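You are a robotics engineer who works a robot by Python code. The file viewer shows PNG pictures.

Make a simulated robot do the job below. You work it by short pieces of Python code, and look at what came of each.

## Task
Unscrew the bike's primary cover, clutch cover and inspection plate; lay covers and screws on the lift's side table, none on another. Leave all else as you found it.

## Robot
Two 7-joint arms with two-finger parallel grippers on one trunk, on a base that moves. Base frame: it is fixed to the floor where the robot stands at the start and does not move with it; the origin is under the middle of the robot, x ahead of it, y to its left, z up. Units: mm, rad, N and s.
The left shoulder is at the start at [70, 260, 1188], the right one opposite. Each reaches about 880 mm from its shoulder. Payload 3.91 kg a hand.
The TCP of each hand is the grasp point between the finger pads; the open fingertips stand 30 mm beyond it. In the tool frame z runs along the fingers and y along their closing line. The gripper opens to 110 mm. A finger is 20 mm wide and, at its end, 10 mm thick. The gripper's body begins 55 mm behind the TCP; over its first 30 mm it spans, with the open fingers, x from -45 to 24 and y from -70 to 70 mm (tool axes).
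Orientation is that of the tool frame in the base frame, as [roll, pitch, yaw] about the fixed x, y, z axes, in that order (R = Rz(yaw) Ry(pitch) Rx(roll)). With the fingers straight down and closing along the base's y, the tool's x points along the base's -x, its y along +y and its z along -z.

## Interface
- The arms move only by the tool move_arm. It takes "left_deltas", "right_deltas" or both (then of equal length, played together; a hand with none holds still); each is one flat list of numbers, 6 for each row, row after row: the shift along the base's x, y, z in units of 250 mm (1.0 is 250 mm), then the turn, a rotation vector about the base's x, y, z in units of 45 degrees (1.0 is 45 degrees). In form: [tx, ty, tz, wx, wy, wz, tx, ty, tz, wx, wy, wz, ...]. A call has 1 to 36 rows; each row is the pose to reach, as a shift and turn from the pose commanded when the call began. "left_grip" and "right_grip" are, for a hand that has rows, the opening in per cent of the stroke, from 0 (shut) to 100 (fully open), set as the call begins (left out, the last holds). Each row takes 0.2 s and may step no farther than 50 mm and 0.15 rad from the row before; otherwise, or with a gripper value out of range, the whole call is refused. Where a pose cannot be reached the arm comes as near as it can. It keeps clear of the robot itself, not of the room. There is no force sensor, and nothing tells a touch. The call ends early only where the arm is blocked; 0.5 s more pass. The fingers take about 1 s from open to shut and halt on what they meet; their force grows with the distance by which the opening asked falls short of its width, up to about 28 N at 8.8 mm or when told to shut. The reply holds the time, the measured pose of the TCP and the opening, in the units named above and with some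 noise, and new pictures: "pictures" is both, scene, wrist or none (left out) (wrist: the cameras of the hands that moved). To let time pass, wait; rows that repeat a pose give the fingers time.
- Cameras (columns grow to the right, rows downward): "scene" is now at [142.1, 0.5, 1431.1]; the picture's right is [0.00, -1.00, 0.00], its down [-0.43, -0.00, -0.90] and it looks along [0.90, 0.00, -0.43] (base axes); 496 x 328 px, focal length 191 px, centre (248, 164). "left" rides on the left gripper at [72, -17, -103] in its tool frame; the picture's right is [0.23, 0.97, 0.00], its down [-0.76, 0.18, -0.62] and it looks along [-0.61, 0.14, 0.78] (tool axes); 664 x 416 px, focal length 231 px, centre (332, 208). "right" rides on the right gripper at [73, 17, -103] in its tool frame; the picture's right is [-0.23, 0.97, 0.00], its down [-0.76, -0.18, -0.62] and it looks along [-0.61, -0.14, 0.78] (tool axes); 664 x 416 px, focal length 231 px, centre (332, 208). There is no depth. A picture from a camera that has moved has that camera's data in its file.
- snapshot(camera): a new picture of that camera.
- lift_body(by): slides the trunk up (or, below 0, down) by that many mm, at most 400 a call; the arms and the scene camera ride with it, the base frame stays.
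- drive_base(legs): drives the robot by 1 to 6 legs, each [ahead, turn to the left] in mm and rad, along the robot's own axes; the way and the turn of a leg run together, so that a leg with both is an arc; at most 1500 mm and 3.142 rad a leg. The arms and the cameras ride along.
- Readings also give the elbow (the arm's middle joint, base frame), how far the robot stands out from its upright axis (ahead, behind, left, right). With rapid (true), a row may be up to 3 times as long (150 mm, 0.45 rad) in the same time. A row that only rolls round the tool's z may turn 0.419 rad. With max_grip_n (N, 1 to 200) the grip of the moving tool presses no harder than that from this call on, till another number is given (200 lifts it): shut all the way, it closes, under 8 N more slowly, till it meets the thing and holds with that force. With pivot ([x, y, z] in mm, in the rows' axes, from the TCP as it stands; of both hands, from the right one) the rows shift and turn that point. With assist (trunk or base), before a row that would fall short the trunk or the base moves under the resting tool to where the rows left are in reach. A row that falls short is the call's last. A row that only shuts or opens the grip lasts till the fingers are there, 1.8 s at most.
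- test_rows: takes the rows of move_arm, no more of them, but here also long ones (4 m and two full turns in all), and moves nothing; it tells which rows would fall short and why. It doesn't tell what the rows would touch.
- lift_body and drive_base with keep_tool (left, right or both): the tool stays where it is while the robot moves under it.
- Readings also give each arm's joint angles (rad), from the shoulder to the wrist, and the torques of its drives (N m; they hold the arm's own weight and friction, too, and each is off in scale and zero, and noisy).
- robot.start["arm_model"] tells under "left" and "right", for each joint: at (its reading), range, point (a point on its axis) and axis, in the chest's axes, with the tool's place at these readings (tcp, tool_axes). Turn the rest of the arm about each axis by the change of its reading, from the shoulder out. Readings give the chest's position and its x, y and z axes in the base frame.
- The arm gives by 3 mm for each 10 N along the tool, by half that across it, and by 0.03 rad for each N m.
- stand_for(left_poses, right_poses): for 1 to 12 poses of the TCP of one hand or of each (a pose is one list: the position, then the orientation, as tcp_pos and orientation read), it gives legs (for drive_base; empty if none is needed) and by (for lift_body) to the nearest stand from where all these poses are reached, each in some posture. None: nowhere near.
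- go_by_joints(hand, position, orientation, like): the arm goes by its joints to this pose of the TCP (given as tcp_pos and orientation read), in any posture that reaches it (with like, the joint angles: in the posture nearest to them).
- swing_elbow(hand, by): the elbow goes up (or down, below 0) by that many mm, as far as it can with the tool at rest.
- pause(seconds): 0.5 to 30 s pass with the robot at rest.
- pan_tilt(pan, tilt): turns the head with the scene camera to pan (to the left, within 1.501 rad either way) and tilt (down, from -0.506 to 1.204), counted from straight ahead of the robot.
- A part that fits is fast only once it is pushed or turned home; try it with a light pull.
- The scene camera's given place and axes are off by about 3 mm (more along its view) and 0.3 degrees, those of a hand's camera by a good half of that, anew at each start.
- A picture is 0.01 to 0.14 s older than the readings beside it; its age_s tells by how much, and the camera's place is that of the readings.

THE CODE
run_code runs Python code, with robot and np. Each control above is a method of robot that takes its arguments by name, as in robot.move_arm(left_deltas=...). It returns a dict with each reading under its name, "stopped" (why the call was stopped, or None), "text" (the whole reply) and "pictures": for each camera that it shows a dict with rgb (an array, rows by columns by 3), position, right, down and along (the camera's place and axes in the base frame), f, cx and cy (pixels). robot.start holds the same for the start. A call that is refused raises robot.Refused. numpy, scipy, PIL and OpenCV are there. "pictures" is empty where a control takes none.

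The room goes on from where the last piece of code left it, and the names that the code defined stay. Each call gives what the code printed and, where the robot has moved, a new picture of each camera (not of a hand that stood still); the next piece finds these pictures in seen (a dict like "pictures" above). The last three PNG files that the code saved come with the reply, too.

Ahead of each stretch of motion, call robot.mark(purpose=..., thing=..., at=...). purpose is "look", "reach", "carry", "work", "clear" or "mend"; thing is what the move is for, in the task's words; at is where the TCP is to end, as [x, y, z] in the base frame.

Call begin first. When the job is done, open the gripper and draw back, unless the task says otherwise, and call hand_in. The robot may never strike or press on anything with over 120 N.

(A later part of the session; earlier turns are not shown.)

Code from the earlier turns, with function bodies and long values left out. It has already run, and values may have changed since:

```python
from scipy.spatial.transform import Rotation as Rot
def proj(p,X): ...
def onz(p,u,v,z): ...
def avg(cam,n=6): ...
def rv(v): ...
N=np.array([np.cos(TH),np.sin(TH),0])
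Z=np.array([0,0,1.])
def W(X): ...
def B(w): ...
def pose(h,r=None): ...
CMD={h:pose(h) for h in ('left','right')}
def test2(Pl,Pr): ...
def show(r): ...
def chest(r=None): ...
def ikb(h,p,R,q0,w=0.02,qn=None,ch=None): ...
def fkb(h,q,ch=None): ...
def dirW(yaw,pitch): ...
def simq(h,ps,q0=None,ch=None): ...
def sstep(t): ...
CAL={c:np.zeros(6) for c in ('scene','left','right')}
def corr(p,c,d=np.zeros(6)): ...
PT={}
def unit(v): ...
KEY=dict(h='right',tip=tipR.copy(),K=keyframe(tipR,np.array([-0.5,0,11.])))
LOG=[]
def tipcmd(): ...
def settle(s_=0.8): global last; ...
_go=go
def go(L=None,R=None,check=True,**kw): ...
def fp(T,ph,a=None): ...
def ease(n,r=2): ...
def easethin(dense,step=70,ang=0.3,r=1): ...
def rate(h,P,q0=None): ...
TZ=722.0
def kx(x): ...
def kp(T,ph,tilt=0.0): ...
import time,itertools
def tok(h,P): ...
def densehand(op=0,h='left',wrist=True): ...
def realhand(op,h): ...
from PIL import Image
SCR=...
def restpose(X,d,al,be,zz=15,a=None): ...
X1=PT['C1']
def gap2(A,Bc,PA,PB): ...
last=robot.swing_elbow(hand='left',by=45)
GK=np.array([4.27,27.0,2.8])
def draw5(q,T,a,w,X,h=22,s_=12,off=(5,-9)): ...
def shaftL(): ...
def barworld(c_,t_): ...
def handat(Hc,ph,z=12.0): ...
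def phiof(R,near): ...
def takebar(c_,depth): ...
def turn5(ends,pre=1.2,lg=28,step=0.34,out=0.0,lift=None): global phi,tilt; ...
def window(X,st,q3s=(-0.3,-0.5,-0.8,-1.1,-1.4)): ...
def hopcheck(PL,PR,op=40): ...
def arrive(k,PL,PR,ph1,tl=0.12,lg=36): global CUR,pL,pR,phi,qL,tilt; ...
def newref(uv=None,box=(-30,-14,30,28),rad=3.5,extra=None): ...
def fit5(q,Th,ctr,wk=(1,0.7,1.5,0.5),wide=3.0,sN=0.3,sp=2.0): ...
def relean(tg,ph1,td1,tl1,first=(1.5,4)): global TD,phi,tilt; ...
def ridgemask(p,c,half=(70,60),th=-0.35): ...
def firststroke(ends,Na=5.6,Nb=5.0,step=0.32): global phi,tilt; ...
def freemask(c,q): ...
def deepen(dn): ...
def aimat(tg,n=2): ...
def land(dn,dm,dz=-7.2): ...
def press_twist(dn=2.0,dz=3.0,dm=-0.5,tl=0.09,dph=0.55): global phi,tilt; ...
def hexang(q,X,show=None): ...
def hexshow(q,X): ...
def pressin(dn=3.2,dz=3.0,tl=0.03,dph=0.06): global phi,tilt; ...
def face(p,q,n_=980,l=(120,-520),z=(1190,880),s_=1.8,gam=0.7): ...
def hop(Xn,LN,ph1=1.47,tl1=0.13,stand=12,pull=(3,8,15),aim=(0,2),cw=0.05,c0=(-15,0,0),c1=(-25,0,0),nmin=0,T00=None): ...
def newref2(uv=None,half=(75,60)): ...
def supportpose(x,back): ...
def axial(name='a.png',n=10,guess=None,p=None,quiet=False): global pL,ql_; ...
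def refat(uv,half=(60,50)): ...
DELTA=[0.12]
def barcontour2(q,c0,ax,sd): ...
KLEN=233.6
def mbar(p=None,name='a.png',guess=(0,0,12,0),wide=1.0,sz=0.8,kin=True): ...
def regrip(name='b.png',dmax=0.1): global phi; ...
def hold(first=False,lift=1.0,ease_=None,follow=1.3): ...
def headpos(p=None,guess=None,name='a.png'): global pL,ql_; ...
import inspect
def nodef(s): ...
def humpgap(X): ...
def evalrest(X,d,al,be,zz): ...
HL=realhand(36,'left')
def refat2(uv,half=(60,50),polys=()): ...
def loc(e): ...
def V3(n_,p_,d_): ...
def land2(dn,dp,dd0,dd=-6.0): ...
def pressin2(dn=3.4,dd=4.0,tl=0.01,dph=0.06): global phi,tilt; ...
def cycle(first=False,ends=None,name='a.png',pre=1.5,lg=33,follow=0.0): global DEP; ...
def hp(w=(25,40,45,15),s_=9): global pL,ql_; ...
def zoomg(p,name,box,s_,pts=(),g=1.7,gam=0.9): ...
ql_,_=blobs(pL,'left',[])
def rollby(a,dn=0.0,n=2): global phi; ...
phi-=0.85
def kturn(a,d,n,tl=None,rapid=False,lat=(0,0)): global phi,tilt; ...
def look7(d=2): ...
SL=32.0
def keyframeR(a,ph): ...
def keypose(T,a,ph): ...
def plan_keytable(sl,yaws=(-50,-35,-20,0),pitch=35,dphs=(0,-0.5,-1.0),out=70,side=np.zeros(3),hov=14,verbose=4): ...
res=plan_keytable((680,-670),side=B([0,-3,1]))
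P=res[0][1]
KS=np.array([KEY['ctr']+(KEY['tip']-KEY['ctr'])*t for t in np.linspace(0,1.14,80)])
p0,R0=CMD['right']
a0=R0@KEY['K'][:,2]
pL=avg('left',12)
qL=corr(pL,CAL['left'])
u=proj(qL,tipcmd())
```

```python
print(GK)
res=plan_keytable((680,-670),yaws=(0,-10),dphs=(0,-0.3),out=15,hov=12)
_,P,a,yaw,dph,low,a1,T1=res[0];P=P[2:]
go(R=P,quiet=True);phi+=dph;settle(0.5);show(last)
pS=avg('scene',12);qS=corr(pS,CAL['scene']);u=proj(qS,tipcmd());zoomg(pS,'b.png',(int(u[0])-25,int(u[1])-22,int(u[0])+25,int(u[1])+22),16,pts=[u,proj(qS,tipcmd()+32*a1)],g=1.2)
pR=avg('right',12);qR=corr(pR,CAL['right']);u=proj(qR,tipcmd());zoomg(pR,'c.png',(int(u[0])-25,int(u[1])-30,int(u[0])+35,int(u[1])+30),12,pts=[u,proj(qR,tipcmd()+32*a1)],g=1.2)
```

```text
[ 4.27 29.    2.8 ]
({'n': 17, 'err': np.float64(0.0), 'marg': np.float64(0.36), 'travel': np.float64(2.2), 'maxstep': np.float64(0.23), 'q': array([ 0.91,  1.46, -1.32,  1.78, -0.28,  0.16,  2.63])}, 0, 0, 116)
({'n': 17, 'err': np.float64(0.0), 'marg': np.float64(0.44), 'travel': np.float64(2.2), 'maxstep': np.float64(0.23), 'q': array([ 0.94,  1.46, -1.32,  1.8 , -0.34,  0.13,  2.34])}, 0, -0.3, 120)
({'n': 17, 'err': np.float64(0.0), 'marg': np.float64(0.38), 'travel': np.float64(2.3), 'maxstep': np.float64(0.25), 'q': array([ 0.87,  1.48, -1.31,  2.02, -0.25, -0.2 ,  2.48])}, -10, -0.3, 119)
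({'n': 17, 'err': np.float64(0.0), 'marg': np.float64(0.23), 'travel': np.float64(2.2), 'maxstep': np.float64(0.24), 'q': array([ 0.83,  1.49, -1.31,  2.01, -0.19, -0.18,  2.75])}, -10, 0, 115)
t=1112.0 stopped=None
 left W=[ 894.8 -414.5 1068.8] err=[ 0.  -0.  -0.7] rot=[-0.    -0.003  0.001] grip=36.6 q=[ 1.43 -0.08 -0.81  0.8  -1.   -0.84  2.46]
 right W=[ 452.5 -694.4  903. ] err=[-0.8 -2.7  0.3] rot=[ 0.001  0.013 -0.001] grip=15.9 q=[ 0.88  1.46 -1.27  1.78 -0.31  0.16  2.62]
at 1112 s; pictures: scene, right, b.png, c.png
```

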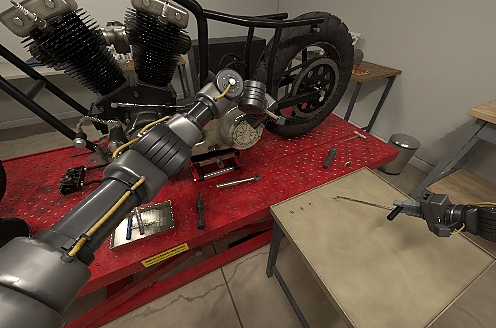

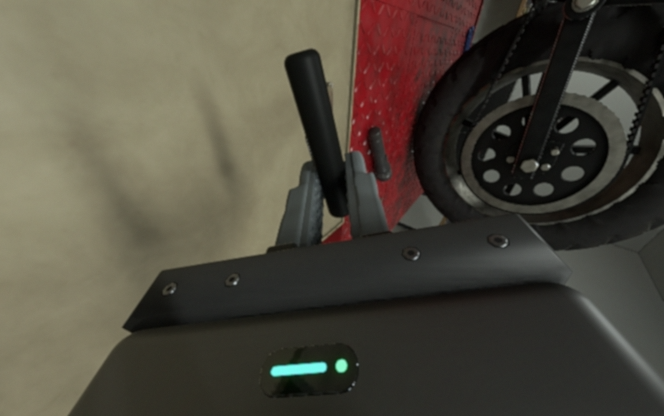

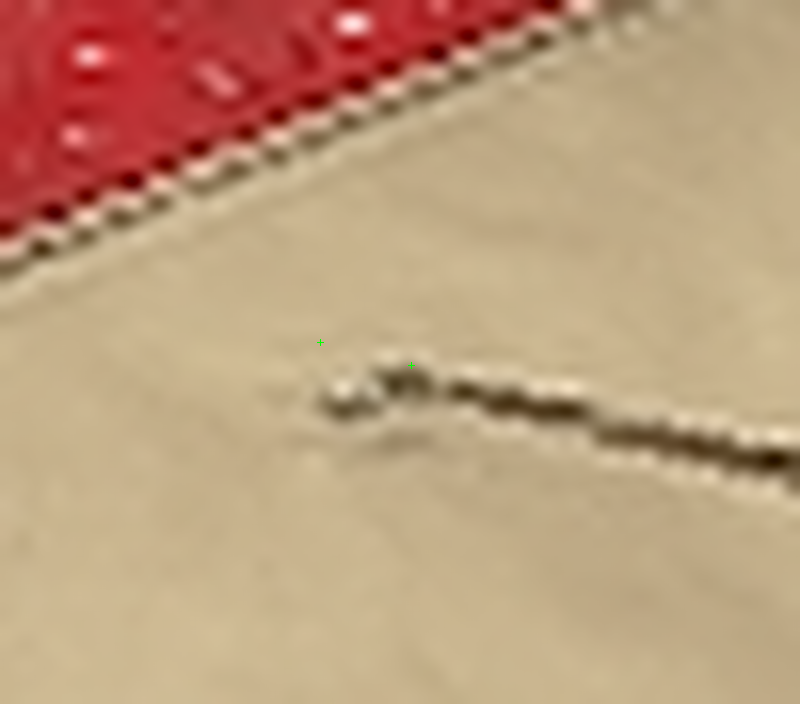

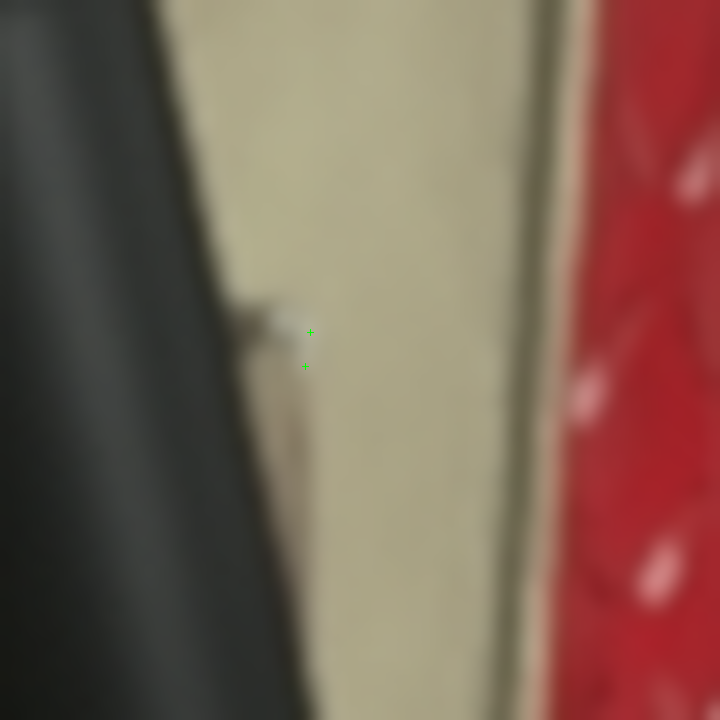

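```python
p0,R0=CMD['right'];print(W(tipcmd()))
go(R=[(p0+B(d),R0) for d in ([-2,0,-2],[-7,0,-8],[-12,0,-15],[-16,0,-21],[-21,0,-23],[-28,0,-22],[-36,0,-17])],quiet=True);settle(0.5)
pS=avg('scene',12);qS=corr(pS,CAL['scene']);u=proj(qS,B([670,-670,725]));zoomg(pS,'b.png',(int(u[0])-35,int(u[1])-22,int(u[0])+25,int(u[1])+25),15,pts=[proj(qS,tipcmd())],g=1.2)
pR=avg('right',12);qR=corr(pR,CAL['right']);u=proj(qR,tipcmd());zoomg(pR,'c.png',(int(u[0])-45,int(u[1])-35,int(u[0])+25,int(u[1])+25),12,pts=[u],g=1.2)
```

```text
[ 653.787 -670.     754.854]
at 1114 s; pictures: scene, right, b.png, c.png
```

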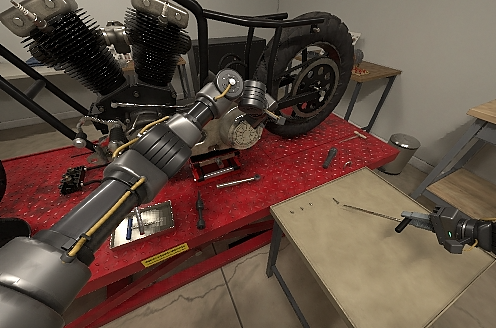

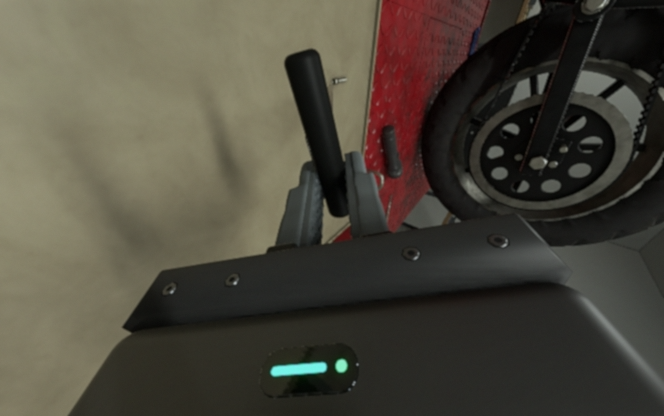

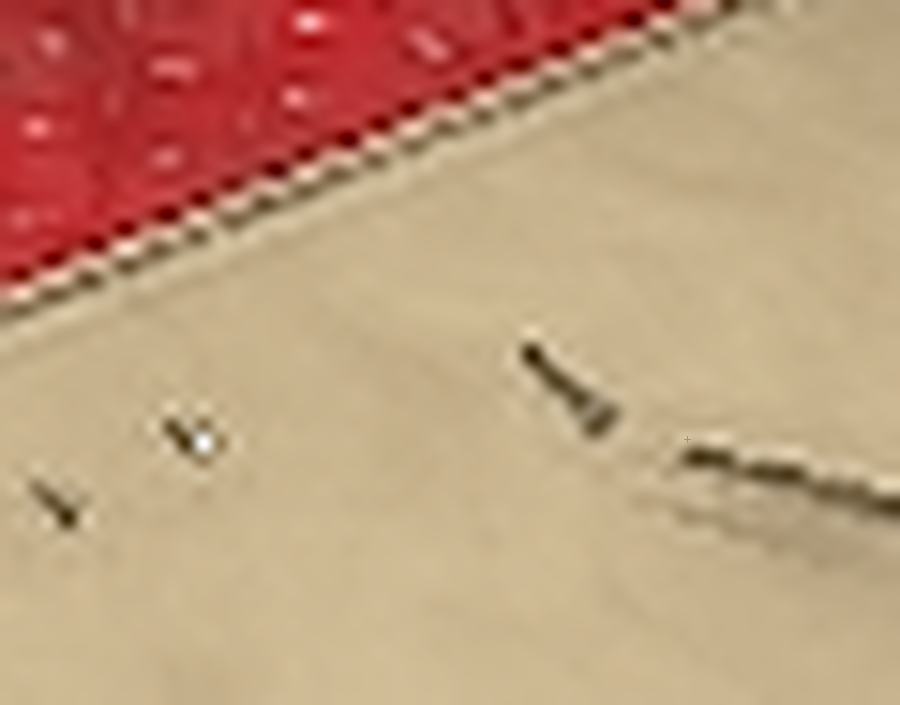

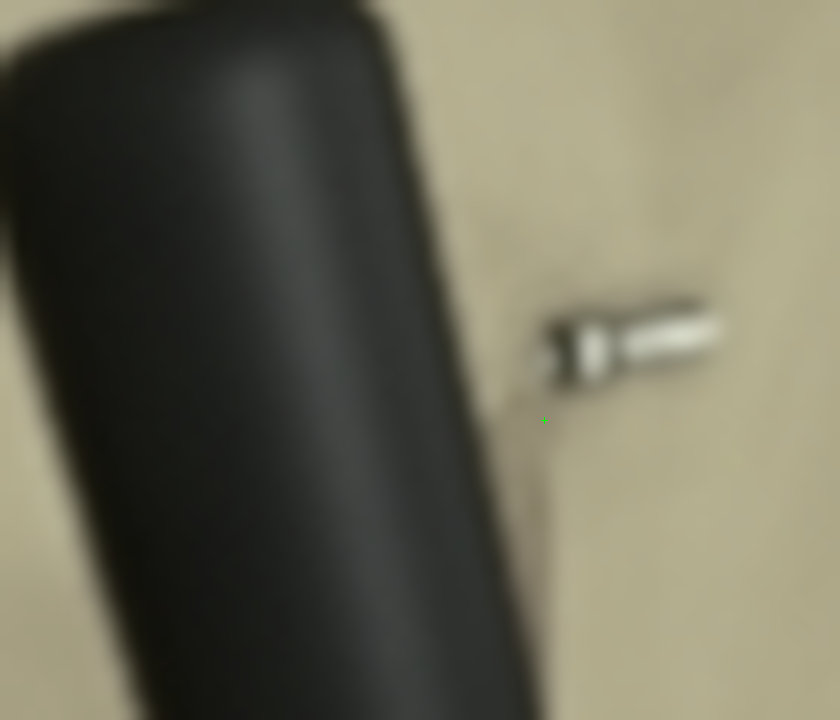

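```python
PT['P8']=B([984,-400.4,936.5]);SCR['P8']=(984,-400.4,936.5);X=PT['P8'];c,C=chest();print(W(c))
def armlow(h,q,ch):
    J=np.array(fkb(h,q,ch)[2]);return W(J).round()
for dz in (0,-70,-130,-180):
    ch=(c+dz*Z,C);print('dz',dz)
    for be in (-15,-35,-45):
        p,R=restpose(X,82,62,be,zz=18);q=np.array(last['left_joint angles'])
        for b in np.linspace(52,be,8):
            q,e,er=ikb('left',*restpose(X+(b-be)/(52-be)*(120+dz)*Z,82,62,b,zz=18),q,w=0.01,ch=ch)
        print('  ',be,q.round(2),round(e,1),round(er,3),'low',round(W(p+HL@R.T)[:,2].min()-TZ),'hump',humpgap(W(p+HL@R.T)).min().round(1),'elbow',armlow('left',q,ch)[3],'wrist',armlow('left',q,ch)[5])
    for ph in (1.9,-4.4):
        q,e,er=ikb('right',*handat(X+(4-KLEN)*N,ph,19),np.r_[1.5,0.5,-2.0,2.0,0.7,-0.8,np.clip(ph+1.4,-2.9,2.9)],w=0.01,ch=ch);print('   R',ph,q.round(2),round(e,1),round(er,3))
```

```text
[ 222.485  -17.233 1191.7  ]
dz 0
   -15 [ 0.74  0.04 -0.82  0.95  0.19  0.23  2.25] 0.0 0.0 low 109 hump 8.3 elbow [643.  39. 927.] wrist [ 804. -223.  889.]
   -35 [ 0.82 -0.21 -0.51  0.41  0.19  0.86  2.24] 0.0 0.0 low 43 hump 7.9 elbow [615. -41. 960.] wrist [ 804. -250.  831.]
   -45 [ 0.89 -0.27 -0.28  0.18  0.    1.09  2.08] 11.4 0.05 low 16 hump 7.8 elbow [620. -62. 988.] wrist [ 794. -259.  820.]
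   R 1.9 [ 1.19  0.53 -2.06  1.75  0.95 -0.59  2.94] 0.0 0.0
   R -4.4 [ 1.49  0.36 -2.57  1.7   1.13 -0.75 -3.  ] 9.2 0.068
dz -70
   -15 [ 0.78  0.09 -0.79  1.16  0.14  0.03  2.26] 0.0 0.0 low 109 hump 8.3 elbow [661.  52. 868.] wrist [ 804. -223.  889.]
   -35 [ 0.75 -0.09 -0.65  0.85  0.27  0.51  2.32] 0.0 0.0 low 43 hump 7.9 elbow [623.  -2. 865.] wrist [ 804. -250.  831.]
   -45 [ 0.81 -0.22 -0.48  0.57  0.26  0.83  2.32] 0.0 0.0 low 16 hump 7.8 elbow [611. -44. 889.] wrist [ 804. -271.  807.]
   R 1.9 [ 1.33  0.58 -2.03  1.9   0.85 -0.7   2.97] 0.0 0.0
   R -4.4 [ 1.66  0.39 -2.57  1.87  1.07 -0.83 -3.  ] 6.0 0.049
dz -130
   -15 [ 0.83  0.1  -0.76  1.29  0.09 -0.12  2.27] 0.0 0.0 low 109 hump 8.3 elbow [676.  52. 823.] wrist [ 804. -223.  889.]
   -35 [ 0.77 -0.05 -0.66  1.04  0.25  0.32  2.31] 0.0 0.0 low 43 hump 7.9 elbow [637.   9. 810.] wrist [ 804. -250.  831.]
   -45 [ 0.79 -0.16 -0.56  0.85  0.3   0.58  2.35] 0.0 0.0 low 16 hump 7.8 elbow [619. -24. 818.] wrist [ 804. -271.  807.]
   R 1.9 [ 1.32  0.65 -1.78  2.    0.59 -0.77  3.  ] 0.0 0.0
   R -4.4 [ 1.79  0.41 -2.57  1.97  1.05 -0.89 -3.  ] 1.0 0.009
dz -180
   -15 [ 0.88  0.11 -0.72  1.36  0.03 -0.23  2.3 ] 0.0 0.0 low 109 hump 8.3 elbow [688.  48. 790.] wrist [ 804. -223.  889.]
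   -35 [ 0.81 -0.03 -0.65  1.16  0.23  0.19  2.31] 0.0 0.0 low 43 hump 7.9 elbow [649.  11. 770.] wrist [ 804. -250.  831.]
   -45 [ 0.81 -0.13 -0.58  1.    0.29  0.43  2.35] 0.0 0.0 low 16 hump 7.8 elbow [630. -18. 773.] wrist [ 804. -271.  807.]
   R 1.9 [ 1.1   0.65 -1.24  2.06  0.15 -0.82  3.  ] 0.0 0.0
   R -4.4 [ 1.73  0.59 -2.18  2.05  0.66 -0.88 -3.  ] 0.0 0.0
at 1114 s; pictures: none, as the robot has not moved
```

```python
X=PT['P8'];Tw=X-90*N+B([0,-5,0])+120*Z;BE=-30
p0,R0=CMD['right'];T0=tipcmd();D=[];DL_=[]
for t in np.linspace(0,1,150):
    c0=T0+B([-10,10,150]);c1=Tw+B([-230,-40,-20]);T=(1-t)**3*T0+3*t*(1-t)**2*c0+3*t*t*(1-t)*c1+t**3*Tw;v=sstep(np.clip(t/0.75,0,1))
    D.append(keypose(T,B(dirW(0,35*(1-v))),phi+(1.05-phi)*sstep(t)))
PR=easethin(D,step=55,ang=0.2,r=2)
pl0,Rl0=CMD['left'];S0=pl0+18*Rl0[:,2];pl1,Rl1=restpose(Tw,82,62,BE,zz=18);S1=pl1+18*Rl1[:,2];w=Rot.from_matrix(Rl1@Rl0.T).as_rotvec();n=len(PR);PL=[]
for i in range(1,n+1):
    t=min(1,i/(n-3));e_=sstep(t);e2=sstep(min(1,t*1.8));Rl=rv(w*e_)@Rl0;d=S1-S0;S=S0+N*(d@N)*e2+(d-N*(d@N))*e_;PL.append((S-18*Rl[:,2],Rl))
print(test2(PL,PR)[:200]);print(rate('right',PR));print(rate('left',PL))
KR=np.array([KEY['ctr']+(KEY['tip']-KEY['ctr'])*t for t in np.linspace(0,1,120)])
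print([round(humpgap(W(p+HL@R.T)).min()) for p,R in PL]);print(gap2(densehand(36,'left'),KR,PL,PR));print(gap2(HL,realhand(16,'right'),PL,PR));print([W(p+R@KEY['tip']).round() for p,R in PR[::2]])
for uv in ((198,192),(201,228),(134,200),(138,238)): print(W(onz(qS,*uv,735)).round())
```

```text
every row is in reach
{'n': 11, 'err': np.float64(0.0), 'marg': np.float64(0.09), 'travel': np.float64(2.4), 'maxstep': np.float64(0.29), 'q': array([ 1.05,  0.92, -1.43,  2.25,  0.34, -0.68,  2.1 ])}
{'n': 11, 'err': np.float64(0.0), 'marg': np.float64(0.36), 'travel': np.float64(2.7), 'maxstep': np.float64(0.47), 'q': array([ 0.7 ,  0.03, -0.95,  1.36,  0.47,  0.03,  2.29])}
[18, 46, 76, 96, 99, 99, 99, 99, 99, 99, 99]
[453, 411, 327, 242, 174, 116, 62, 13, 6, 15, 19]
[461, 435, 388, 333, 283, 232, 182, 136, 94, 73, 67]
[array([ 617., -668.,  756.]), array([ 628., -620.,  864.]), array([ 681., -528.,  965.]), array([ 755., -461., 1021.]), array([ 844., -418., 1050.]), array([ 894., -405., 1056.])]
[ 964. -122.  735.]
[779. -85. 735.]
[1043.  146.  735.]
[842. 138. 735.]
at 1114 s; pictures: scene
```

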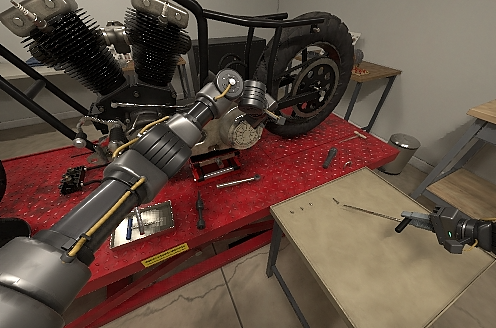

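```python
D=[]
for t in np.linspace(0,1,150):
    c0=T0+B([-30,20,200]);c1=Tw+B([-270,0,0]);T=(1-t)**3*T0+3*t*(1-t)**2*c0+3*t*t*(1-t)*c1+t**3*Tw;v=sstep(np.clip(t/0.7,0,1))
    D.append(keypose(T,B(dirW(0,35*(1-v))),phi+(1.05-phi)*sstep(t)))
PR=easethin(D,step=42,ang=0.15,r=2);n=len(PR);PL=[]
for i in range(1,n+1):
    t=min(1,i/(n-4));e_=sstep(t);e2=sstep(min(1,t*1.8));Rl=rv(w*e_)@Rl0;d=S1-S0;S=S0+N*(d@N)*e2+(d-N*(d@N))*e_;PL.append((S-18*Rl[:,2],Rl))
print(test2(PL,PR)[:200]);print(rate('right',PR));g=gap2(densehand(55,'left'),KR,PL,PR);print(g)
assert min(g)>12
robot.mark(purpose='reach',thing='primary cover screw low behind the clutch hump, with the 5 mm key',at=[float(x) for x in PR[-1][0]-120*Z])
go(L=PL,R=PR,lg=50,rapid=True,quiet=True);phi=1.05;tilt=0.0;CUR='P8'
def lift(by,**kw):
    global last
    c0=chest()[0];last=robot.lift_body(by=by,**kw);c1=chest()[0];print(last['stopped'],W(c1-c0).round(1))
    for h in CMD:
        if kw.get('keep_tool') in (h,'both'): CMD[h]=pose(h)
        else: CMD[h]=(CMD[h][0]+by*Z,CMD[h][1])
    show(last)
lift(-120)
```

```text
every row is in reach
{'n': 15, 'err': np.float64(1.0), 'marg': np.float64(0.0), 'travel': np.float64(4.3), 'maxstep': np.float64(1.15), 'q': array([ 0.58,  0.74, -0.69,  2.25, -0.16, -0.67,  2.06])}
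[459, 433, 388, 332, 270, 212, 162, 123, 95, 62, 33, 21, 26, 28, 28]
TEXT: ['right hand out of reach, approached as far as the arm can: row 10 (row 10: joint 4 at its end (1 is at the shoulder); short by 11.0 mm and 0.0 rad)']
None [  -1.4    0.8 -121.2]
t=1121.3 stopped=None
 left W=[ 803.3 -392.4  929.5] err=[-0.3 -0.7  0.9] rot=[ 0.032 -0.002  0.003] grip=55.3 q=[ 0.74  0.06 -1.02  1.38  0.52 -0.03  2.33]
 right W=[ 486.3 -465.1  924.9] err=[-158.7  -40.2  -23. ] rot=[0.041 0.01  0.005] grip=15.9 q=[-0.12  1.11 -0.21  2.51 -0.   -0.4   2.1 ]
at 1121 s; pictures: scene, right, left
```

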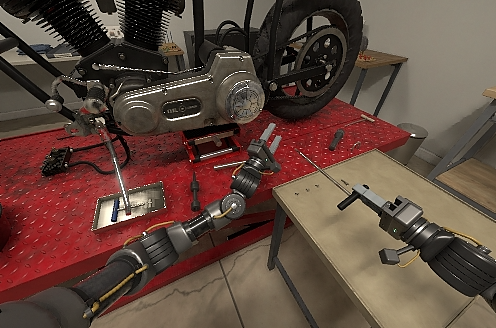

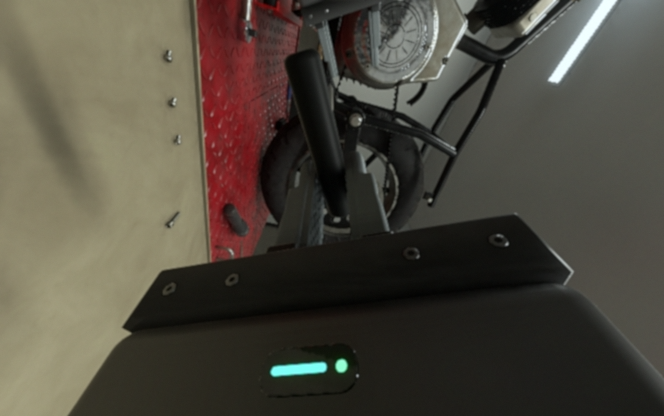

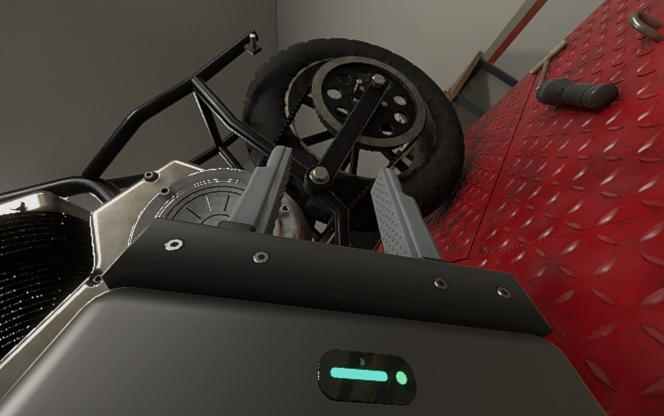

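```python
CMD['right']=pose('right');CMD['left']=(PL[9][0]-120*Z,PL[9][1]);print(W(pose('left')[0]-CMD['left'][0]),Rot.from_matrix(pose('left')[1]@CMD['left'][1].T).as_rotvec())
print(armlow('right',np.array(last['right_joint angles']),chest()),last['right_elbow'] if 'right_elbow' in last else [k for k in last])
Tw=Tw-120*Z;p0,R0=CMD['right'];T0=tipcmd();print(W(T0),W(Tw))
```

```text
[-0.299 -0.532  0.472] [-0.001 -0.002  0.003]
[[ 192. -215. 1070.]
 [ 158. -278. 1070.]
 [ 103. -364. 1020.]
 [   4. -577.  894.]
 [ 227. -509.  919.]
 [ 297. -478.  932.]
 [ 352. -474.  930.]] [108.0, -570.2, 893.6]
[ 735.058 -443.752  911.971] [ 894.  -405.4  936.5]
at 1121 s; pictures: none, as the robot has not moved
```

```python
_go0=_go
def _go(L=None,R=None,**kw):
    r=_go0(L=L,R=R,**kw)
    if 'out of reach' in r['text']:
        for h in ('left','right'):
            if np.linalg.norm(pose(h)[0]-CMD[h][0])>6 or Rot.from_matrix(pose(h)[1]@CMD[h][1].T).magnitude()>0.03: CMD[h]=pose(h)
        show(r);raise RuntimeError('fell short')
    return r
pe,Re=kp(Tw,1.05,0);w=Rot.from_matrix(Re@R0.T).as_rotvec();PR=[]
for t in ease(8,1):
    c0=T0+B([25,25,16]);c1=Tw-110*N;T=(1-t)**3*T0+3*t*(1-t)**2*c0+3*t*t*(1-t)*c1+t**3*Tw;R=rv(w*min(1,2*t))@R0;PR.append((T-R@KEY['tip'],R))
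PL=[restpose(Tw,82,62,BE,zz=18)]*8
print(test2(PL,PR)[:200]);print(rate('right',PR));g=gap2(densehand(55,'left'),KR,PL,PR);print(g);assert min(g)>12
go(L=PL,R=PR,quiet=True);settle(0.5);show(last)
def shaftfit(name='a.png',guess=None):
    """the key's tip and axis from the left camera, against the hand's own place"""
    global pL,ql_
    pL=avg('left',10);ql_=corr(pL,CAL['left']);pt,Rt=CMD['right'];Th=pt+Rt@KEY['tip'] if guess is None else guess
    T,a,w,s_=fit5(ql_,Th,pt+Rt@KEY['ctr'],wk=(1,0.7,1.5,0.3),wide=10,sN=1.0,sp=10);Image.fromarray(np.hstack(draw5(ql_,T,a,w,T,h=40,s_=6,off=(5,-15)))).save(name)
    LOG.append(dict(t=last['time'],V={'left':pL},ql=ql_,T=T,a=a,cmd=CMD['right'],phi=phi,r=last,cur=CUR));print('tip-cmd',W(T-tipcmd()).round(1),'score %.0f'%s_);return shaftL()
x=shaftfit()
```

```text
right hand would fall short: row 2, 3 (row 2: joint 4 at its end (1 is at the shoulder); short by 16.0 mm and 0.017 rad; another posture of the arm reaches the last pose; with assist the robot looks f
{'n': 8, 'err': np.float64(2.4), 'marg': np.float64(0.0), 'travel': np.float64(1.1), 'maxstep': np.float64(0.11), 'q': array([ 0.56,  0.71, -0.63,  2.25, -0.22, -0.67,  2.06])}
[63, 52, 43, 33, 26, 26, 28, 28]
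right hand would fall short: row 2, 3 (row 2: joint 4 at its end (1 is at the shoulder); short by 16.0 mm and 0.017 rad; another posture of the arm reaches the last pose; with assist the robot looks for a place from which the rows are in reach)
Traceback (most recent call last):
  File "code521", line 14, in <module>
    go(L=PL,R=PR,quiet=True);settle(0.5);show(last)
    ~~^^^^^^^^^^^^^^^^^^^^^^
  File "code134", line 11, in go
    if 'every row is in reach' not in t: print(t[:600]);raise RuntimeError('not in reach; nothing moved')
                                                        ^^^^^^^^^^^^^^^^^^^^^^^^^^^^^^^^^^^^^^^^^^^^^^^^^
RuntimeError: not in reach; nothing moved
at 1121 s; pictures: scene
```

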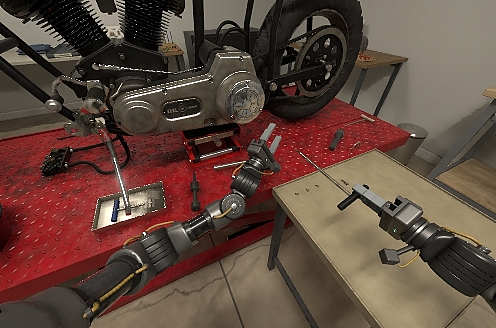

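```python
PR=[]
for t in ease(8,1):
    c0=T0+B([55,3,14]);c1=Tw+B([-55,-22,8]);T=(1-t)**3*T0+3*t*(1-t)**2*c0+3*t*t*(1-t)*c1+t**3*Tw;R=rv(w*t)@R0;PR.append((T-R@KEY['tip'],R))
print(test2(PL,PR)[:200]);print(rate('right',PR));g=gap2(densehand(55,'left'),KR,PL,PR);print(g);assert min(g)>12
go(L=PL,R=PR,quiet=True);settle(0.5);show(last)
def shaftfit(name='a.png',guess=None):
    """the key's tip and axis from the left camera, against the hand's own place"""
    global pL,ql_
    pL=avg('left',10);ql_=corr(pL,CAL['left']);pt,Rt=CMD['right'];Th=pt+Rt@KEY['tip'] if guess is None else guess
    T,a,w,s_=fit5(ql_,Th,pt+Rt@KEY['ctr'],wk=(1,0.7,1.5,0.3),wide=10,sN=1.0,sp=10);Image.fromarray(np.hstack(draw5(ql_,T,a,w,T,h=40,s_=6,off=(5,-15)))).save(name)
    LOG.append(dict(t=last['time'],V={'left':pL},ql=ql_,T=T,a=a,cmd=CMD['right'],phi=phi,r=last,cur=CUR));print('tip-cmd',W(T-tipcmd()).round(1),'score %.0f'%s_);return shaftL()
x=shaftfit()
```

```text
every row is in reach
{'n': 8, 'err': np.float64(0.0), 'marg': np.float64(0.02), 'travel': np.float64(1.0), 'maxstep': np.float64(0.14), 'q': array([ 0.52,  0.66, -0.53,  2.25, -0.31, -0.67,  2.06])}
[58, 39, 18, 12, 17, 23, 26, 28]
Traceback (most recent call last):
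  File "code522", line 4, in <module>
    print(test2(PL,PR)[:200]);print(rate('right',PR));g=gap2(densehand(55,'left'),KR,PL,PR);print(g);assert min(g)>12
                                                                                                            ^^^^^^^^^
AssertionError
at 1121 s; pictures: scene
```

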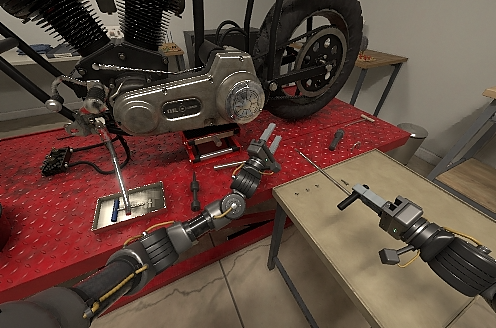

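```python
PR=[]
for t in ease(8,1):
    c0=T0+B([50,0,38]);c1=Tw+B([-55,-22,16]);T=(1-t)**3*T0+3*t*(1-t)**2*c0+3*t*t*(1-t)*c1+t**3*Tw;R=rv(w*t)@R0;PR.append((T-R@KEY['tip'],R))
print(test2(PL,PR)[:200]);print(rate('right',PR));g=gap2(densehand(55,'left'),KR,PL,PR);print(g);assert min(g)>14
go(L=PL,R=PR,quiet=True);settle(0.5);show(last)
def shaftfit(name='a.png',guess=None):
    """the key's tip and axis from the left camera, against the hand's own place"""
    global pL,ql_
    pL=avg('left',10);ql_=corr(pL,CAL['left']);pt,Rt=CMD['right'];Th=pt+Rt@KEY['tip'] if guess is None else guess
    T,a,w,s_=fit5(ql_,Th,pt+Rt@KEY['ctr'],wk=(1,0.7,1.5,0.3),wide=10,sN=1.0,sp=10);Image.fromarray(np.hstack(draw5(ql_,T,a,w,T,h=40,s_=6,off=(5,-15)))).save(name)
    LOG.append(dict(t=last['time'],V={'left':pL},ql=ql_,T=T,a=a,cmd=CMD['right'],phi=phi,r=last,cur=CUR));print('tip-cmd',W(T-tipcmd()).round(1),'score %.0f'%s_);return shaftL()
x=shaftfit()
```

```text
every row is in reach
{'n': 8, 'err': np.float64(0.0), 'marg': np.float64(0.01), 'travel': np.float64(1.1), 'maxstep': np.float64(0.16), 'q': array([ 0.52,  0.66, -0.54,  2.25, -0.3 , -0.67,  2.06])}
[60, 44, 28, 24, 26, 27, 27, 28]
t=1123.9 stopped=None
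 left W=[ 802.9 -392.1  927.3] err=[-0.7 -0.4 -1.3] rot=[ 0.001 -0.004  0.003] grip=55.3 q=[ 0.73  0.05 -1.02  1.35  0.53  0.02  2.33]
 right W=[ 645.8 -423.8  948.7] err=[0.8 1.1 0.8] rot=[-0.002  0.003 -0.001] grip=15.9 q=[ 0.52  0.66 -0.54  2.26 -0.31 -0.68  2.06]
tip-cmd [-0.3  1.8 -1.1] score 46
shaft in left tool [ 0.   0.3 12. ] [-0.888  0.005  0.461] tip is 85 ahead
at 1124 s; pictures: scene, right, a.png
```

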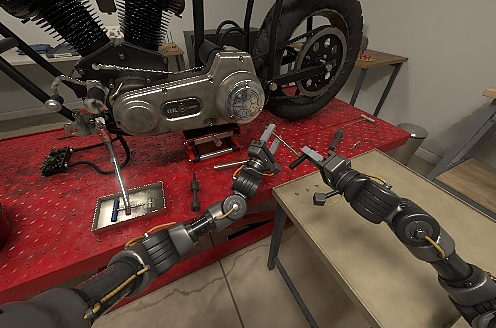

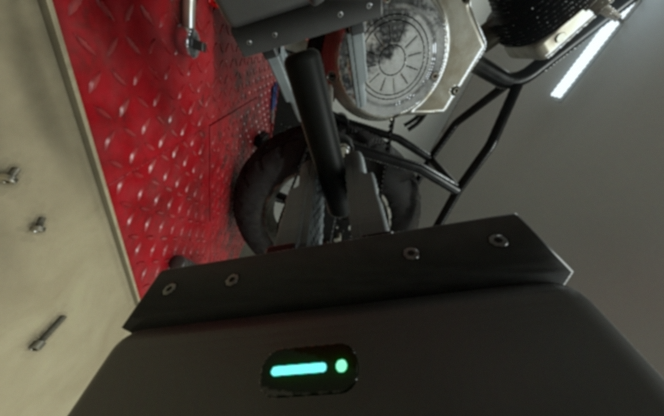

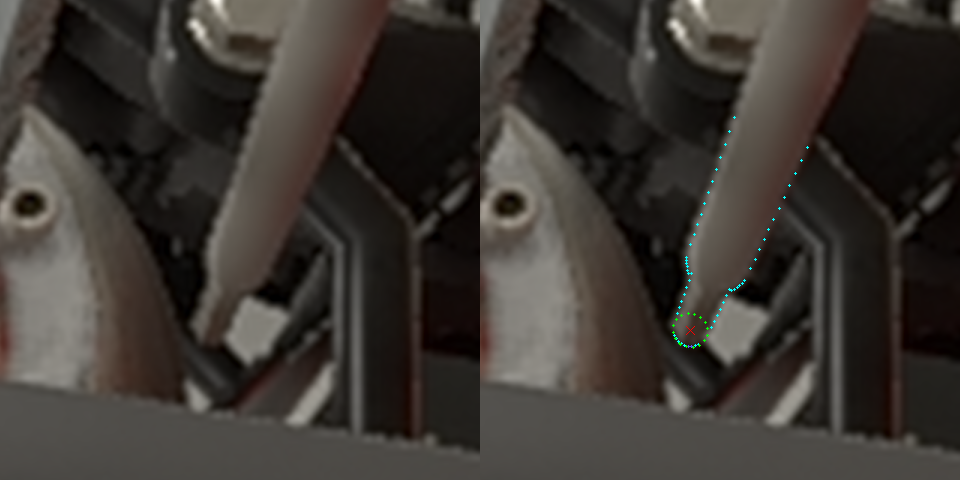

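```python
robot.mark(purpose='mend',thing='5 mm key: take the handle by its ends again',at=[float(x) for x in kp(Tw,-0.5)[0]])
pl,Rl=CMD['left'];go(L=[(pl+x[1]*Rl[:,1]-4*Rl[:,2],Rl)],quiet=True);go(L=[CMD['left']],lg=0,quiet=True);settle(0.5);print(last['left_gripper_width'])
assert 7.3<last['left_gripper_width']<9.5
go(R=[CMD['right']],rg=100,quiet=True);settle(0.5)
PT['air']=tipcmd();CUR='air';DEP=0.0
c_,t_=mbar(None,'b.png',guess=(21.5,-1,15,np.pi/2*45),wide=0.8,sz=1.0,pw=0.1);Hc,Rb=barworld(c_+[0,1.0,0],t_);print(W(Hc-PT['air']),phiof(Rb,phi))
```

```text
7.5
 bar [22.1 -3.6 16.6] turn 1.589 score 35;[-234.144   -0.522   -2.349] 2.639277502302289
at 1128 s; pictures: scene, right, left, b.png
```

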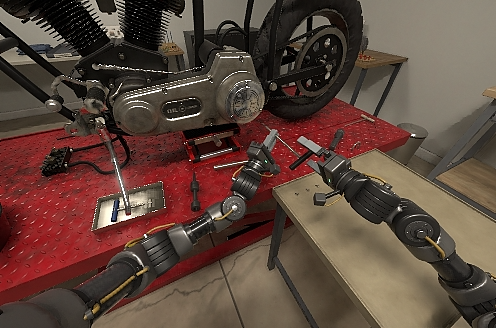

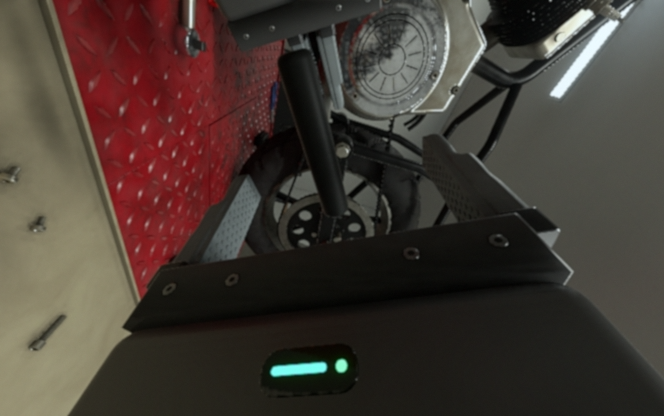

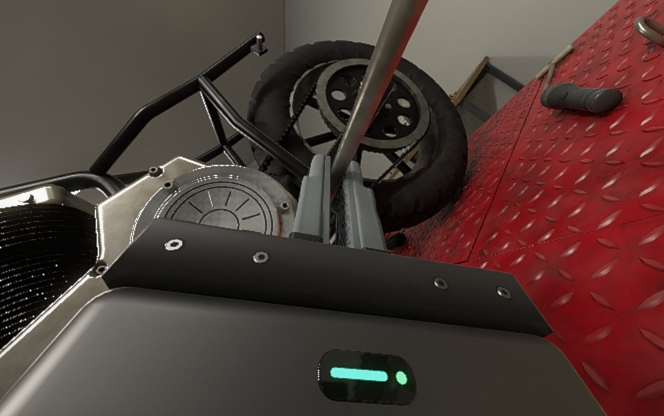

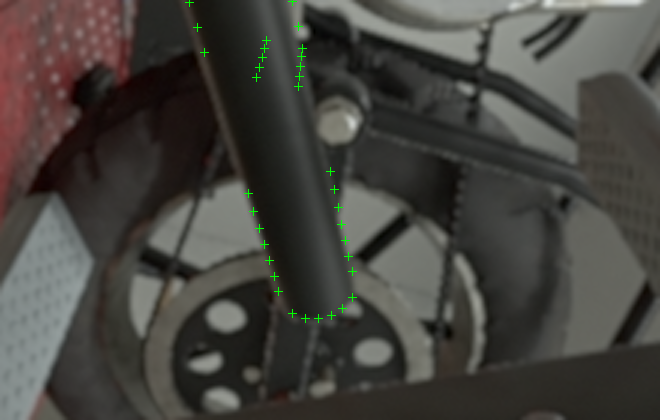

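```python
handat.__defaults__=(17.0,)
pb=phiof(Rb,phi)-np.pi;p0,R0=CMD['right'];pe,Re=handat(Hc,pb);ph0=phiof(R0,phi);dR=Rot.from_matrix(R0@fp(X1,ph0)[1].T).as_rotvec()
P=[(p0+(pe-p0)*u,rv(dR*(1-u))@fp(X1,ph0+(pb-ph0)*t)[1]) for u,t in ((0.3,0.02),(0.75,0.1),(1,0.27),(1,0.5),(1,0.73),(1,0.91),(1,1))]
print(gap2(densehand(8,'left'),densehand(110,'right'),[CMD['left']],P))
go(R=P,rapid=True,quiet=True);phi=pb;settle(0.5)
c_,t_=mbar(None,'b.png',guess=(0,-1,17,0),wide=0.6);print(c_,t_)
if abs(c_[0])>2 or abs(c_[1]+1)>2.5:
    p,R=CMD['right'];go(R=[(p+R@[c_[0],c_[1]+1,0],R)],quiet=True);c_=np.array([0,-1,c_[2]])
assert abs(t_)<0.1
takebar(c_,0.0);DELTA[0]=t_
go(L=[CMD['left']],lg=33,quiet=True);settle(0.5)
c_,t_=mbar(None,'b.png',guess=(0,-1,17,0),wide=0.4);DELTA[0]=t_
x=shaftfit();show(last)
```

```text
[58, 41, 22, 5, 7, 5, 7]
TEXT: ['stopped in row 4 (right hand): the arm was blocked; the commanded pose is now the measured one']
STOPPED stopped in row 4 (right hand): the arm was blocked; the commanded pose is now the measured one
t=1129.7 stopped=stopped in row 4 (right hand): the arm was blocked; the commanded pose is now the measured one
 left W=[ 801.5 -389.2  926.5] err=[-0.2 -0.5 -0. ] rot=[ 0.001 -0.008  0.001] grip=7.5 q=[ 0.73  0.06 -1.02  1.36  0.53  0.02  2.33]
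 right W=[ 644.7 -415.6  941.9] err=[ 1.8 -9.7  7.7] rot=[1.441 0.028 0.012] grip=110.0 q=[ 0.49  0.63 -0.59  2.27 -0.16 -0.74  1.82]
Traceback (most recent call last):
  File "code525", line 5, in <module>
    go(R=P,rapid=True,quiet=True);phi=pb;settle(0.5)
    ~~^^^^^^^^^^^^^^^^^^^^^^^^^^^
  File "code134", line 12, in go
    return _go(L=L,R=R,**kw)
  File "code521", line 3, in _go
    r=_go0(L=L,R=R,**kw)
  File "code91", line 21, in go
    print('STOPPED',r['stopped']);show(r);raise RuntimeError('stopped')
                                          ^^^^^^^^^^^^^^^^^^^^^^^^^^^^^
RuntimeError: stopped
at 1130 s; pictures: scene, right
```

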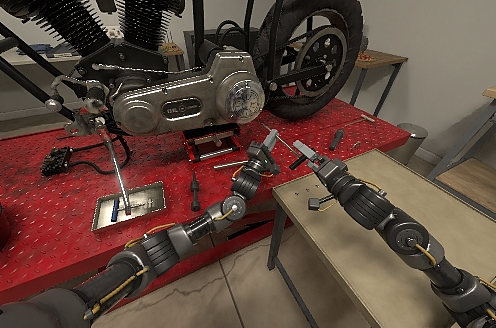

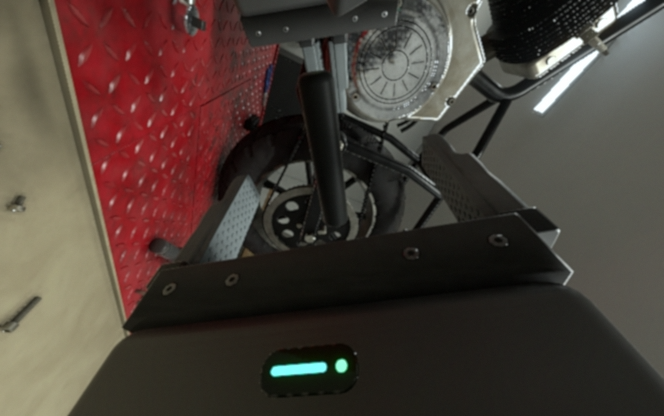

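```python
CMD['right']=pose('right');p0,R0=CMD['right'];phi=phiof(R0,1.0);print(phi)
c_,t_=mbar(None,'a.png',guess=(10,-2,16,(2.64-phi)*45),wide=0.8,sz=1.0,pw=0.1);Hc,Rb=barworld(c_+[0,1.0,0],t_);pb=phiof(Rb,2.6)-np.pi;print(W(Hc-PT['air']),pb)
def cambox(h,n=7):
    sg=-1 if h=='left' else 1;g=np.linspace(-1,1,n)
    return np.array([[74+15*a,sg*17+16*b,-107+16*c] for a in g for b in g for c in g if max(abs(a),abs(b),abs(c))==1])
CB=cambox('left',13)
def fingers(op): return np.array([[x,s_*(op/2+d),z] for s_ in (-1,1) for x in np.linspace(-10,10,9) for z,w_ in ((30,10),(26,10),(22,10.5),(18,11),(14,12),(8,14),(0,16)) for d in np.linspace(0,w_,5)])
pe,Re=handat(Hc,pb,26);dR=Rot.from_matrix(R0@fp(X1,phi)[1].T).as_rotvec()
P=[(p0+(pe-p0)*u,rv(dR*(1-u))@fp(X1,phi+(pb-phi)*t)[1]) for u,t in ((0.5,0.02),(0.95,0.1),(1,0.3),(1,0.55),(1,0.8),(1,0.95),(1,1))]
print(gap2(CB,fingers(110),[CMD['left']],P),'as it was',gap2(CB,fingers(110),[CMD['left']],[handat(Hc,a,17) for a in (0.5,0.3,0.1,-0.1,-0.3)]))
print('final',gap2(CB,fingers(98),[CMD['left']],[handat(Hc,pb,19)]))
```

```text
0.9385216498839519
 bar [12.9 -1.4 15.1] turn 1.706 score 31;[-234.568    0.295   -2.749] -0.4968151416520863
[50, 41, 27, 15, 11, 11, 11] as it was [21, 11, 6, 4, 3]
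final [8]
at 1130 s; pictures: a.png
```

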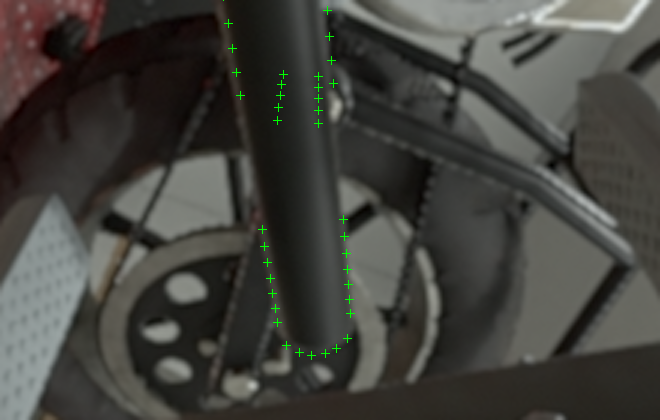

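```python
q=np.array(last['right_joint angles']);print(armlow('right',q,chest()),W(np.array(last['right_elbow'])))
for q_,e,er in simq('right',P): print(q_.round(2),armlow('right',q_,chest())[3])
print(last['text'])
pS=avg('scene',8);zoomg(pS,'a.png',(230,100,496,328),4,g=1.3)
```

```text
[[ 193. -215. 1070.]
 [ 158. -278. 1070.]
 [ 163. -358.  990.]
 [ 207. -544.  804.]
 [ 397. -462.  913.]
 [ 454. -421.  945.]
 [ 509. -419.  944.]] [ 207.133 -543.447  806.4  ]
[ 0.45  0.61 -0.59  2.29 -0.12 -0.75  1.72] [ 203. -533.  793.]
[ 0.41  0.59 -0.58  2.31 -0.08 -0.76  1.55] [ 199. -523.  783.]
[ 0.41  0.59 -0.58  2.31 -0.08 -0.76  1.26] [ 198. -522.  782.]
[ 0.41  0.59 -0.58  2.31 -0.07 -0.76  0.9 ] [ 198. -522.  782.]
[ 0.41  0.59 -0.58  2.31 -0.07 -0.76  0.54] [ 198. -522.  783.]
[ 0.41  0.59 -0.58  2.31 -0.07 -0.76  0.32] [ 198. -522.  783.]
[ 0.41  0.59 -0.58  2.31 -0.07 -0.76  0.25] [ 198. -522.  783.]
time: 1129.7
left_tcp_pos: [859.0, -236.6, 926.5]
left_orientation: [-1.097, -0.229, -2.526]
left_gripper_width: 7.5
left_joint angles: [0.728, 0.056, -1.021, 1.363, 0.532, 0.017, 2.327]
left_joint torques: [20.39, -4.25, 6.12, 6.18, 0.94, 0.94, 0.15]
left_elbow: [616.1, 161.3, 796.4]
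right_tcp_pos: [709.6, -291.2, 941.9]
right_orientation: [1.586, 0.632, 1.788]
right_gripper_width: 110.0
right_joint angles: [0.489, 0.634, -0.593, 2.272, -0.159, -0.737, 1.817]
right_joint torques: [10.57, 3.59, 3.99, 4.0, 2.31, 0.59, 0.25]
right_elbow: [302.7, -496.6, 806.4]
right joints allow a turn about the tool's z of: [1.047, -4.712]
trunk travel left (down, up): [-580.0, 360.0]
robot x, y, heading: [218.6, 21.7, -0.317]
stands out: [720.0, 284.0, 332.0, 550.0]
chest position: [220.8, 24.3, 1070.2]
chest axes: [[0.9501, -0.3118, -0.0002], [0.3118, 0.9501, 0.0], [0.0002, 0.0, 1.0]]
head pan, tilt: [0.051, 0.721]
stopped in row 4 (right hand): the arm was blocked; the commanded pose is now the measured one
at 1130 s; pictures: a.png
```

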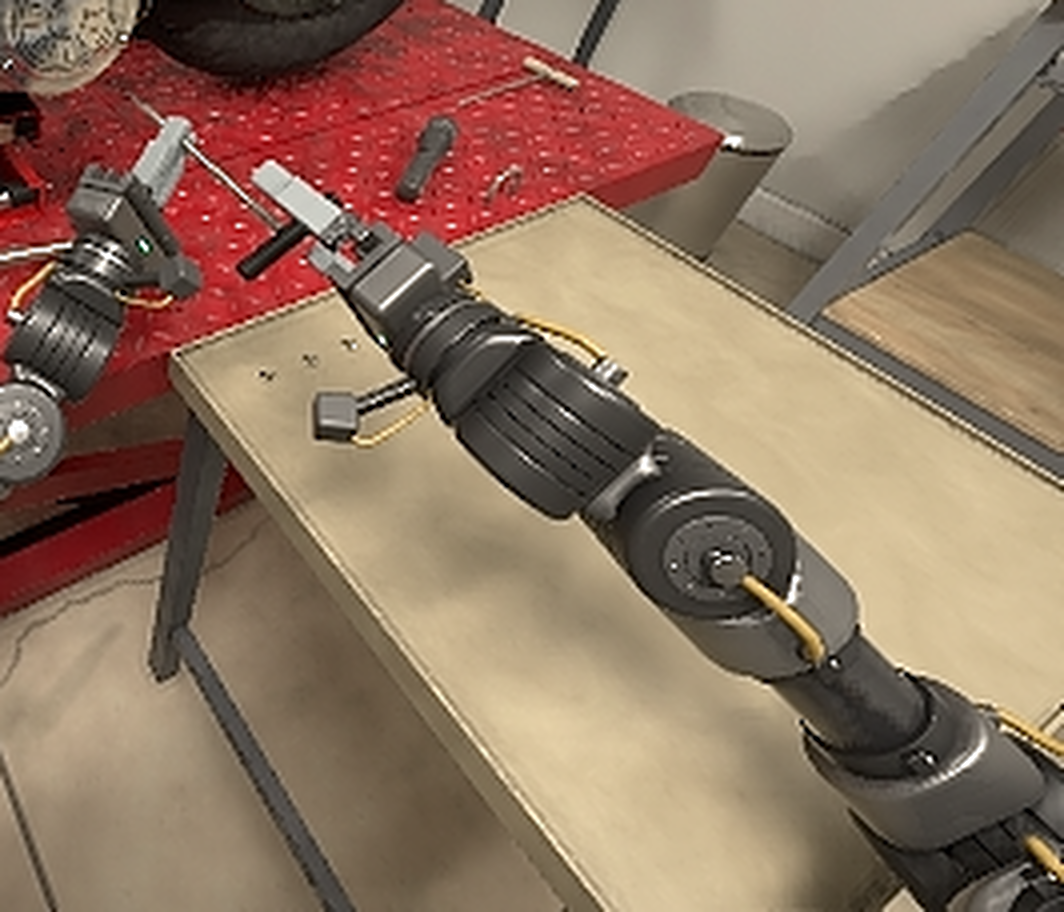

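```python
last=robot.swing_elbow(hand='right',by=260);print(last['stopped']);show(last);print(W(np.array(last['right_elbow'])))
pS=avg('scene',8);qS=corr(pS,CAL['scene']);u=proj(qS,PT['tablec']);print(u);zoomg(pS,'a.png',(int(u[0])-20,int(u[1])-25,int(u[0])+80,int(u[1])+25),9,pts=[u]+[proj(qS,B([690,l,724])) for l in (-450,-500,-550)],g=1.2)
```

```text
None
t=1132.4 stopped=None
 left W=[ 801.3 -389.6  926.1] err=[-0.3 -0.8 -0.4] rot=[ 0.003 -0.007  0.001] grip=7.5 q=[ 0.73  0.05 -1.02  1.36  0.53  0.02  2.33]
 right W=[ 644.9 -416.2  941.7] err=[ 0.2 -0.5 -0.2] rot=[0. 0. 0.] grip=110.0 q=[ 1.6   0.72 -2.38  2.26  1.11 -0.75  1.88]
[ 306.196 -626.287 1058.8  ]
[271.775 188.56 ]
at 1132 s; pictures: scene, a.png
```

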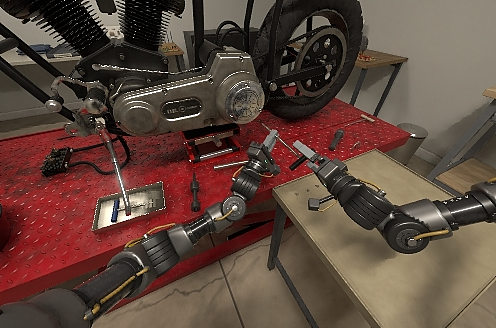

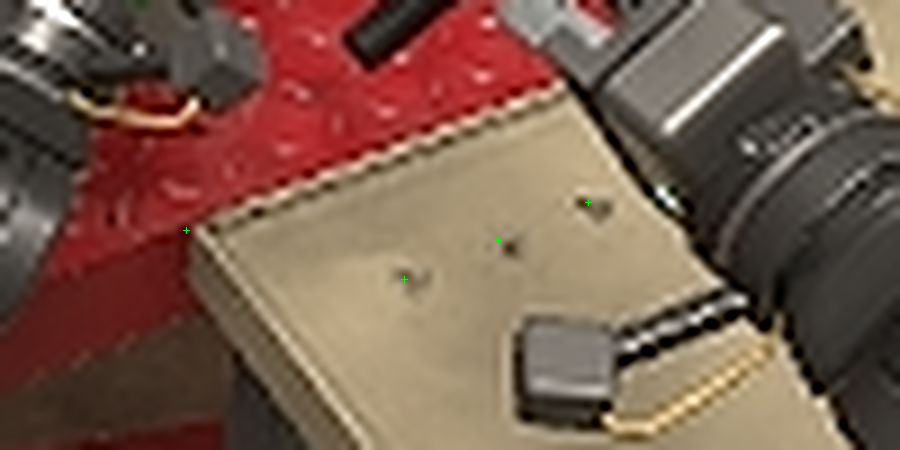

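```python
def elbowlow(h,P):
    ch=chest();return min(W(fkb(h,s_[0],ch)[2][3])[2] for s_ in simq(h,P))
p0,R0=CMD['right'];pe,Re=handat(Hc,pb,22)
P=[(p0+(pe-p0)*u,rv(dR*(1-u))@fp(X1,phi+(pb-phi)*t)[1]) for u,t in ((0.5,0.02),(0.95,0.1),(1,0.3),(1,0.55),(1,0.8),(1,0.95),(1,1))]
print(elbowlow('right',P),gap2(CB,fingers(110),[CMD['left']],P))
go(R=P,rapid=True,quiet=True);phi=pb;settle(0.5)
c_,t_=mbar(None,'b.png',guess=(0,-1,22,0),wide=0.6);print(c_,t_)
assert abs(t_)<0.1 and abs(c_[0])<6 and abs(c_[1])<6
p,R=CMD['right'];go(R=[(p+R@[c_[0],c_[1]+1,c_[2]-18.5],R)],rg=93,quiet=True);c_=np.array([0,-1,18.5])
takebar(c_,0.0);DELTA[0]=t_
assert 88<last['right_gripper_width']<91
go(L=[CMD['left']],lg=33,quiet=True);settle(0.5)
c_,t_=mbar(None,'b.png',guess=(0,-1,18.5,0),wide=0.4);DELTA[0]=t_
x=shaftfit();show(last)
```

```text
1025.967524371184 [50, 39, 24, 11, 7, 7, 7]
 bar [-0.3 -0.7 24.3] turn -0.023 score 45;[-0.295 -0.722 24.325] -0.022800617704027203
grip 89.7 tip in tool [ -2.   -1.8 250.7] [ -1.5  -0.8 251. ]
 bar [ 0.7 -1.1 18.4] turn -0.021 score 40;tip-cmd [ 0.1  3.1 -2.1] score 48
shaft in left tool [ 0.   1.5 13.6] [-0.888 -0.003  0.46 ] tip is 84 ahead
t=1138.1 stopped=None
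 left W=[ 801.6 -389.5  926.2] err=[-0.  -0.8 -0.3] rot=[ 0.003 -0.007 -0.001] grip=36.7 q=[ 0.73  0.06 -1.02  1.36  0.53  0.02  2.33]
 right W=[ 643.2 -406.2  935. ] err=[-0.  -1.5  1.1] rot=[ 0.002  0.002 -0.001] grip=89.7 q=[ 1.38  0.75 -2.11  2.28  1.06 -0.78  0.29]
at 1138 s; pictures: scene, right, left, b.png, a.png
```

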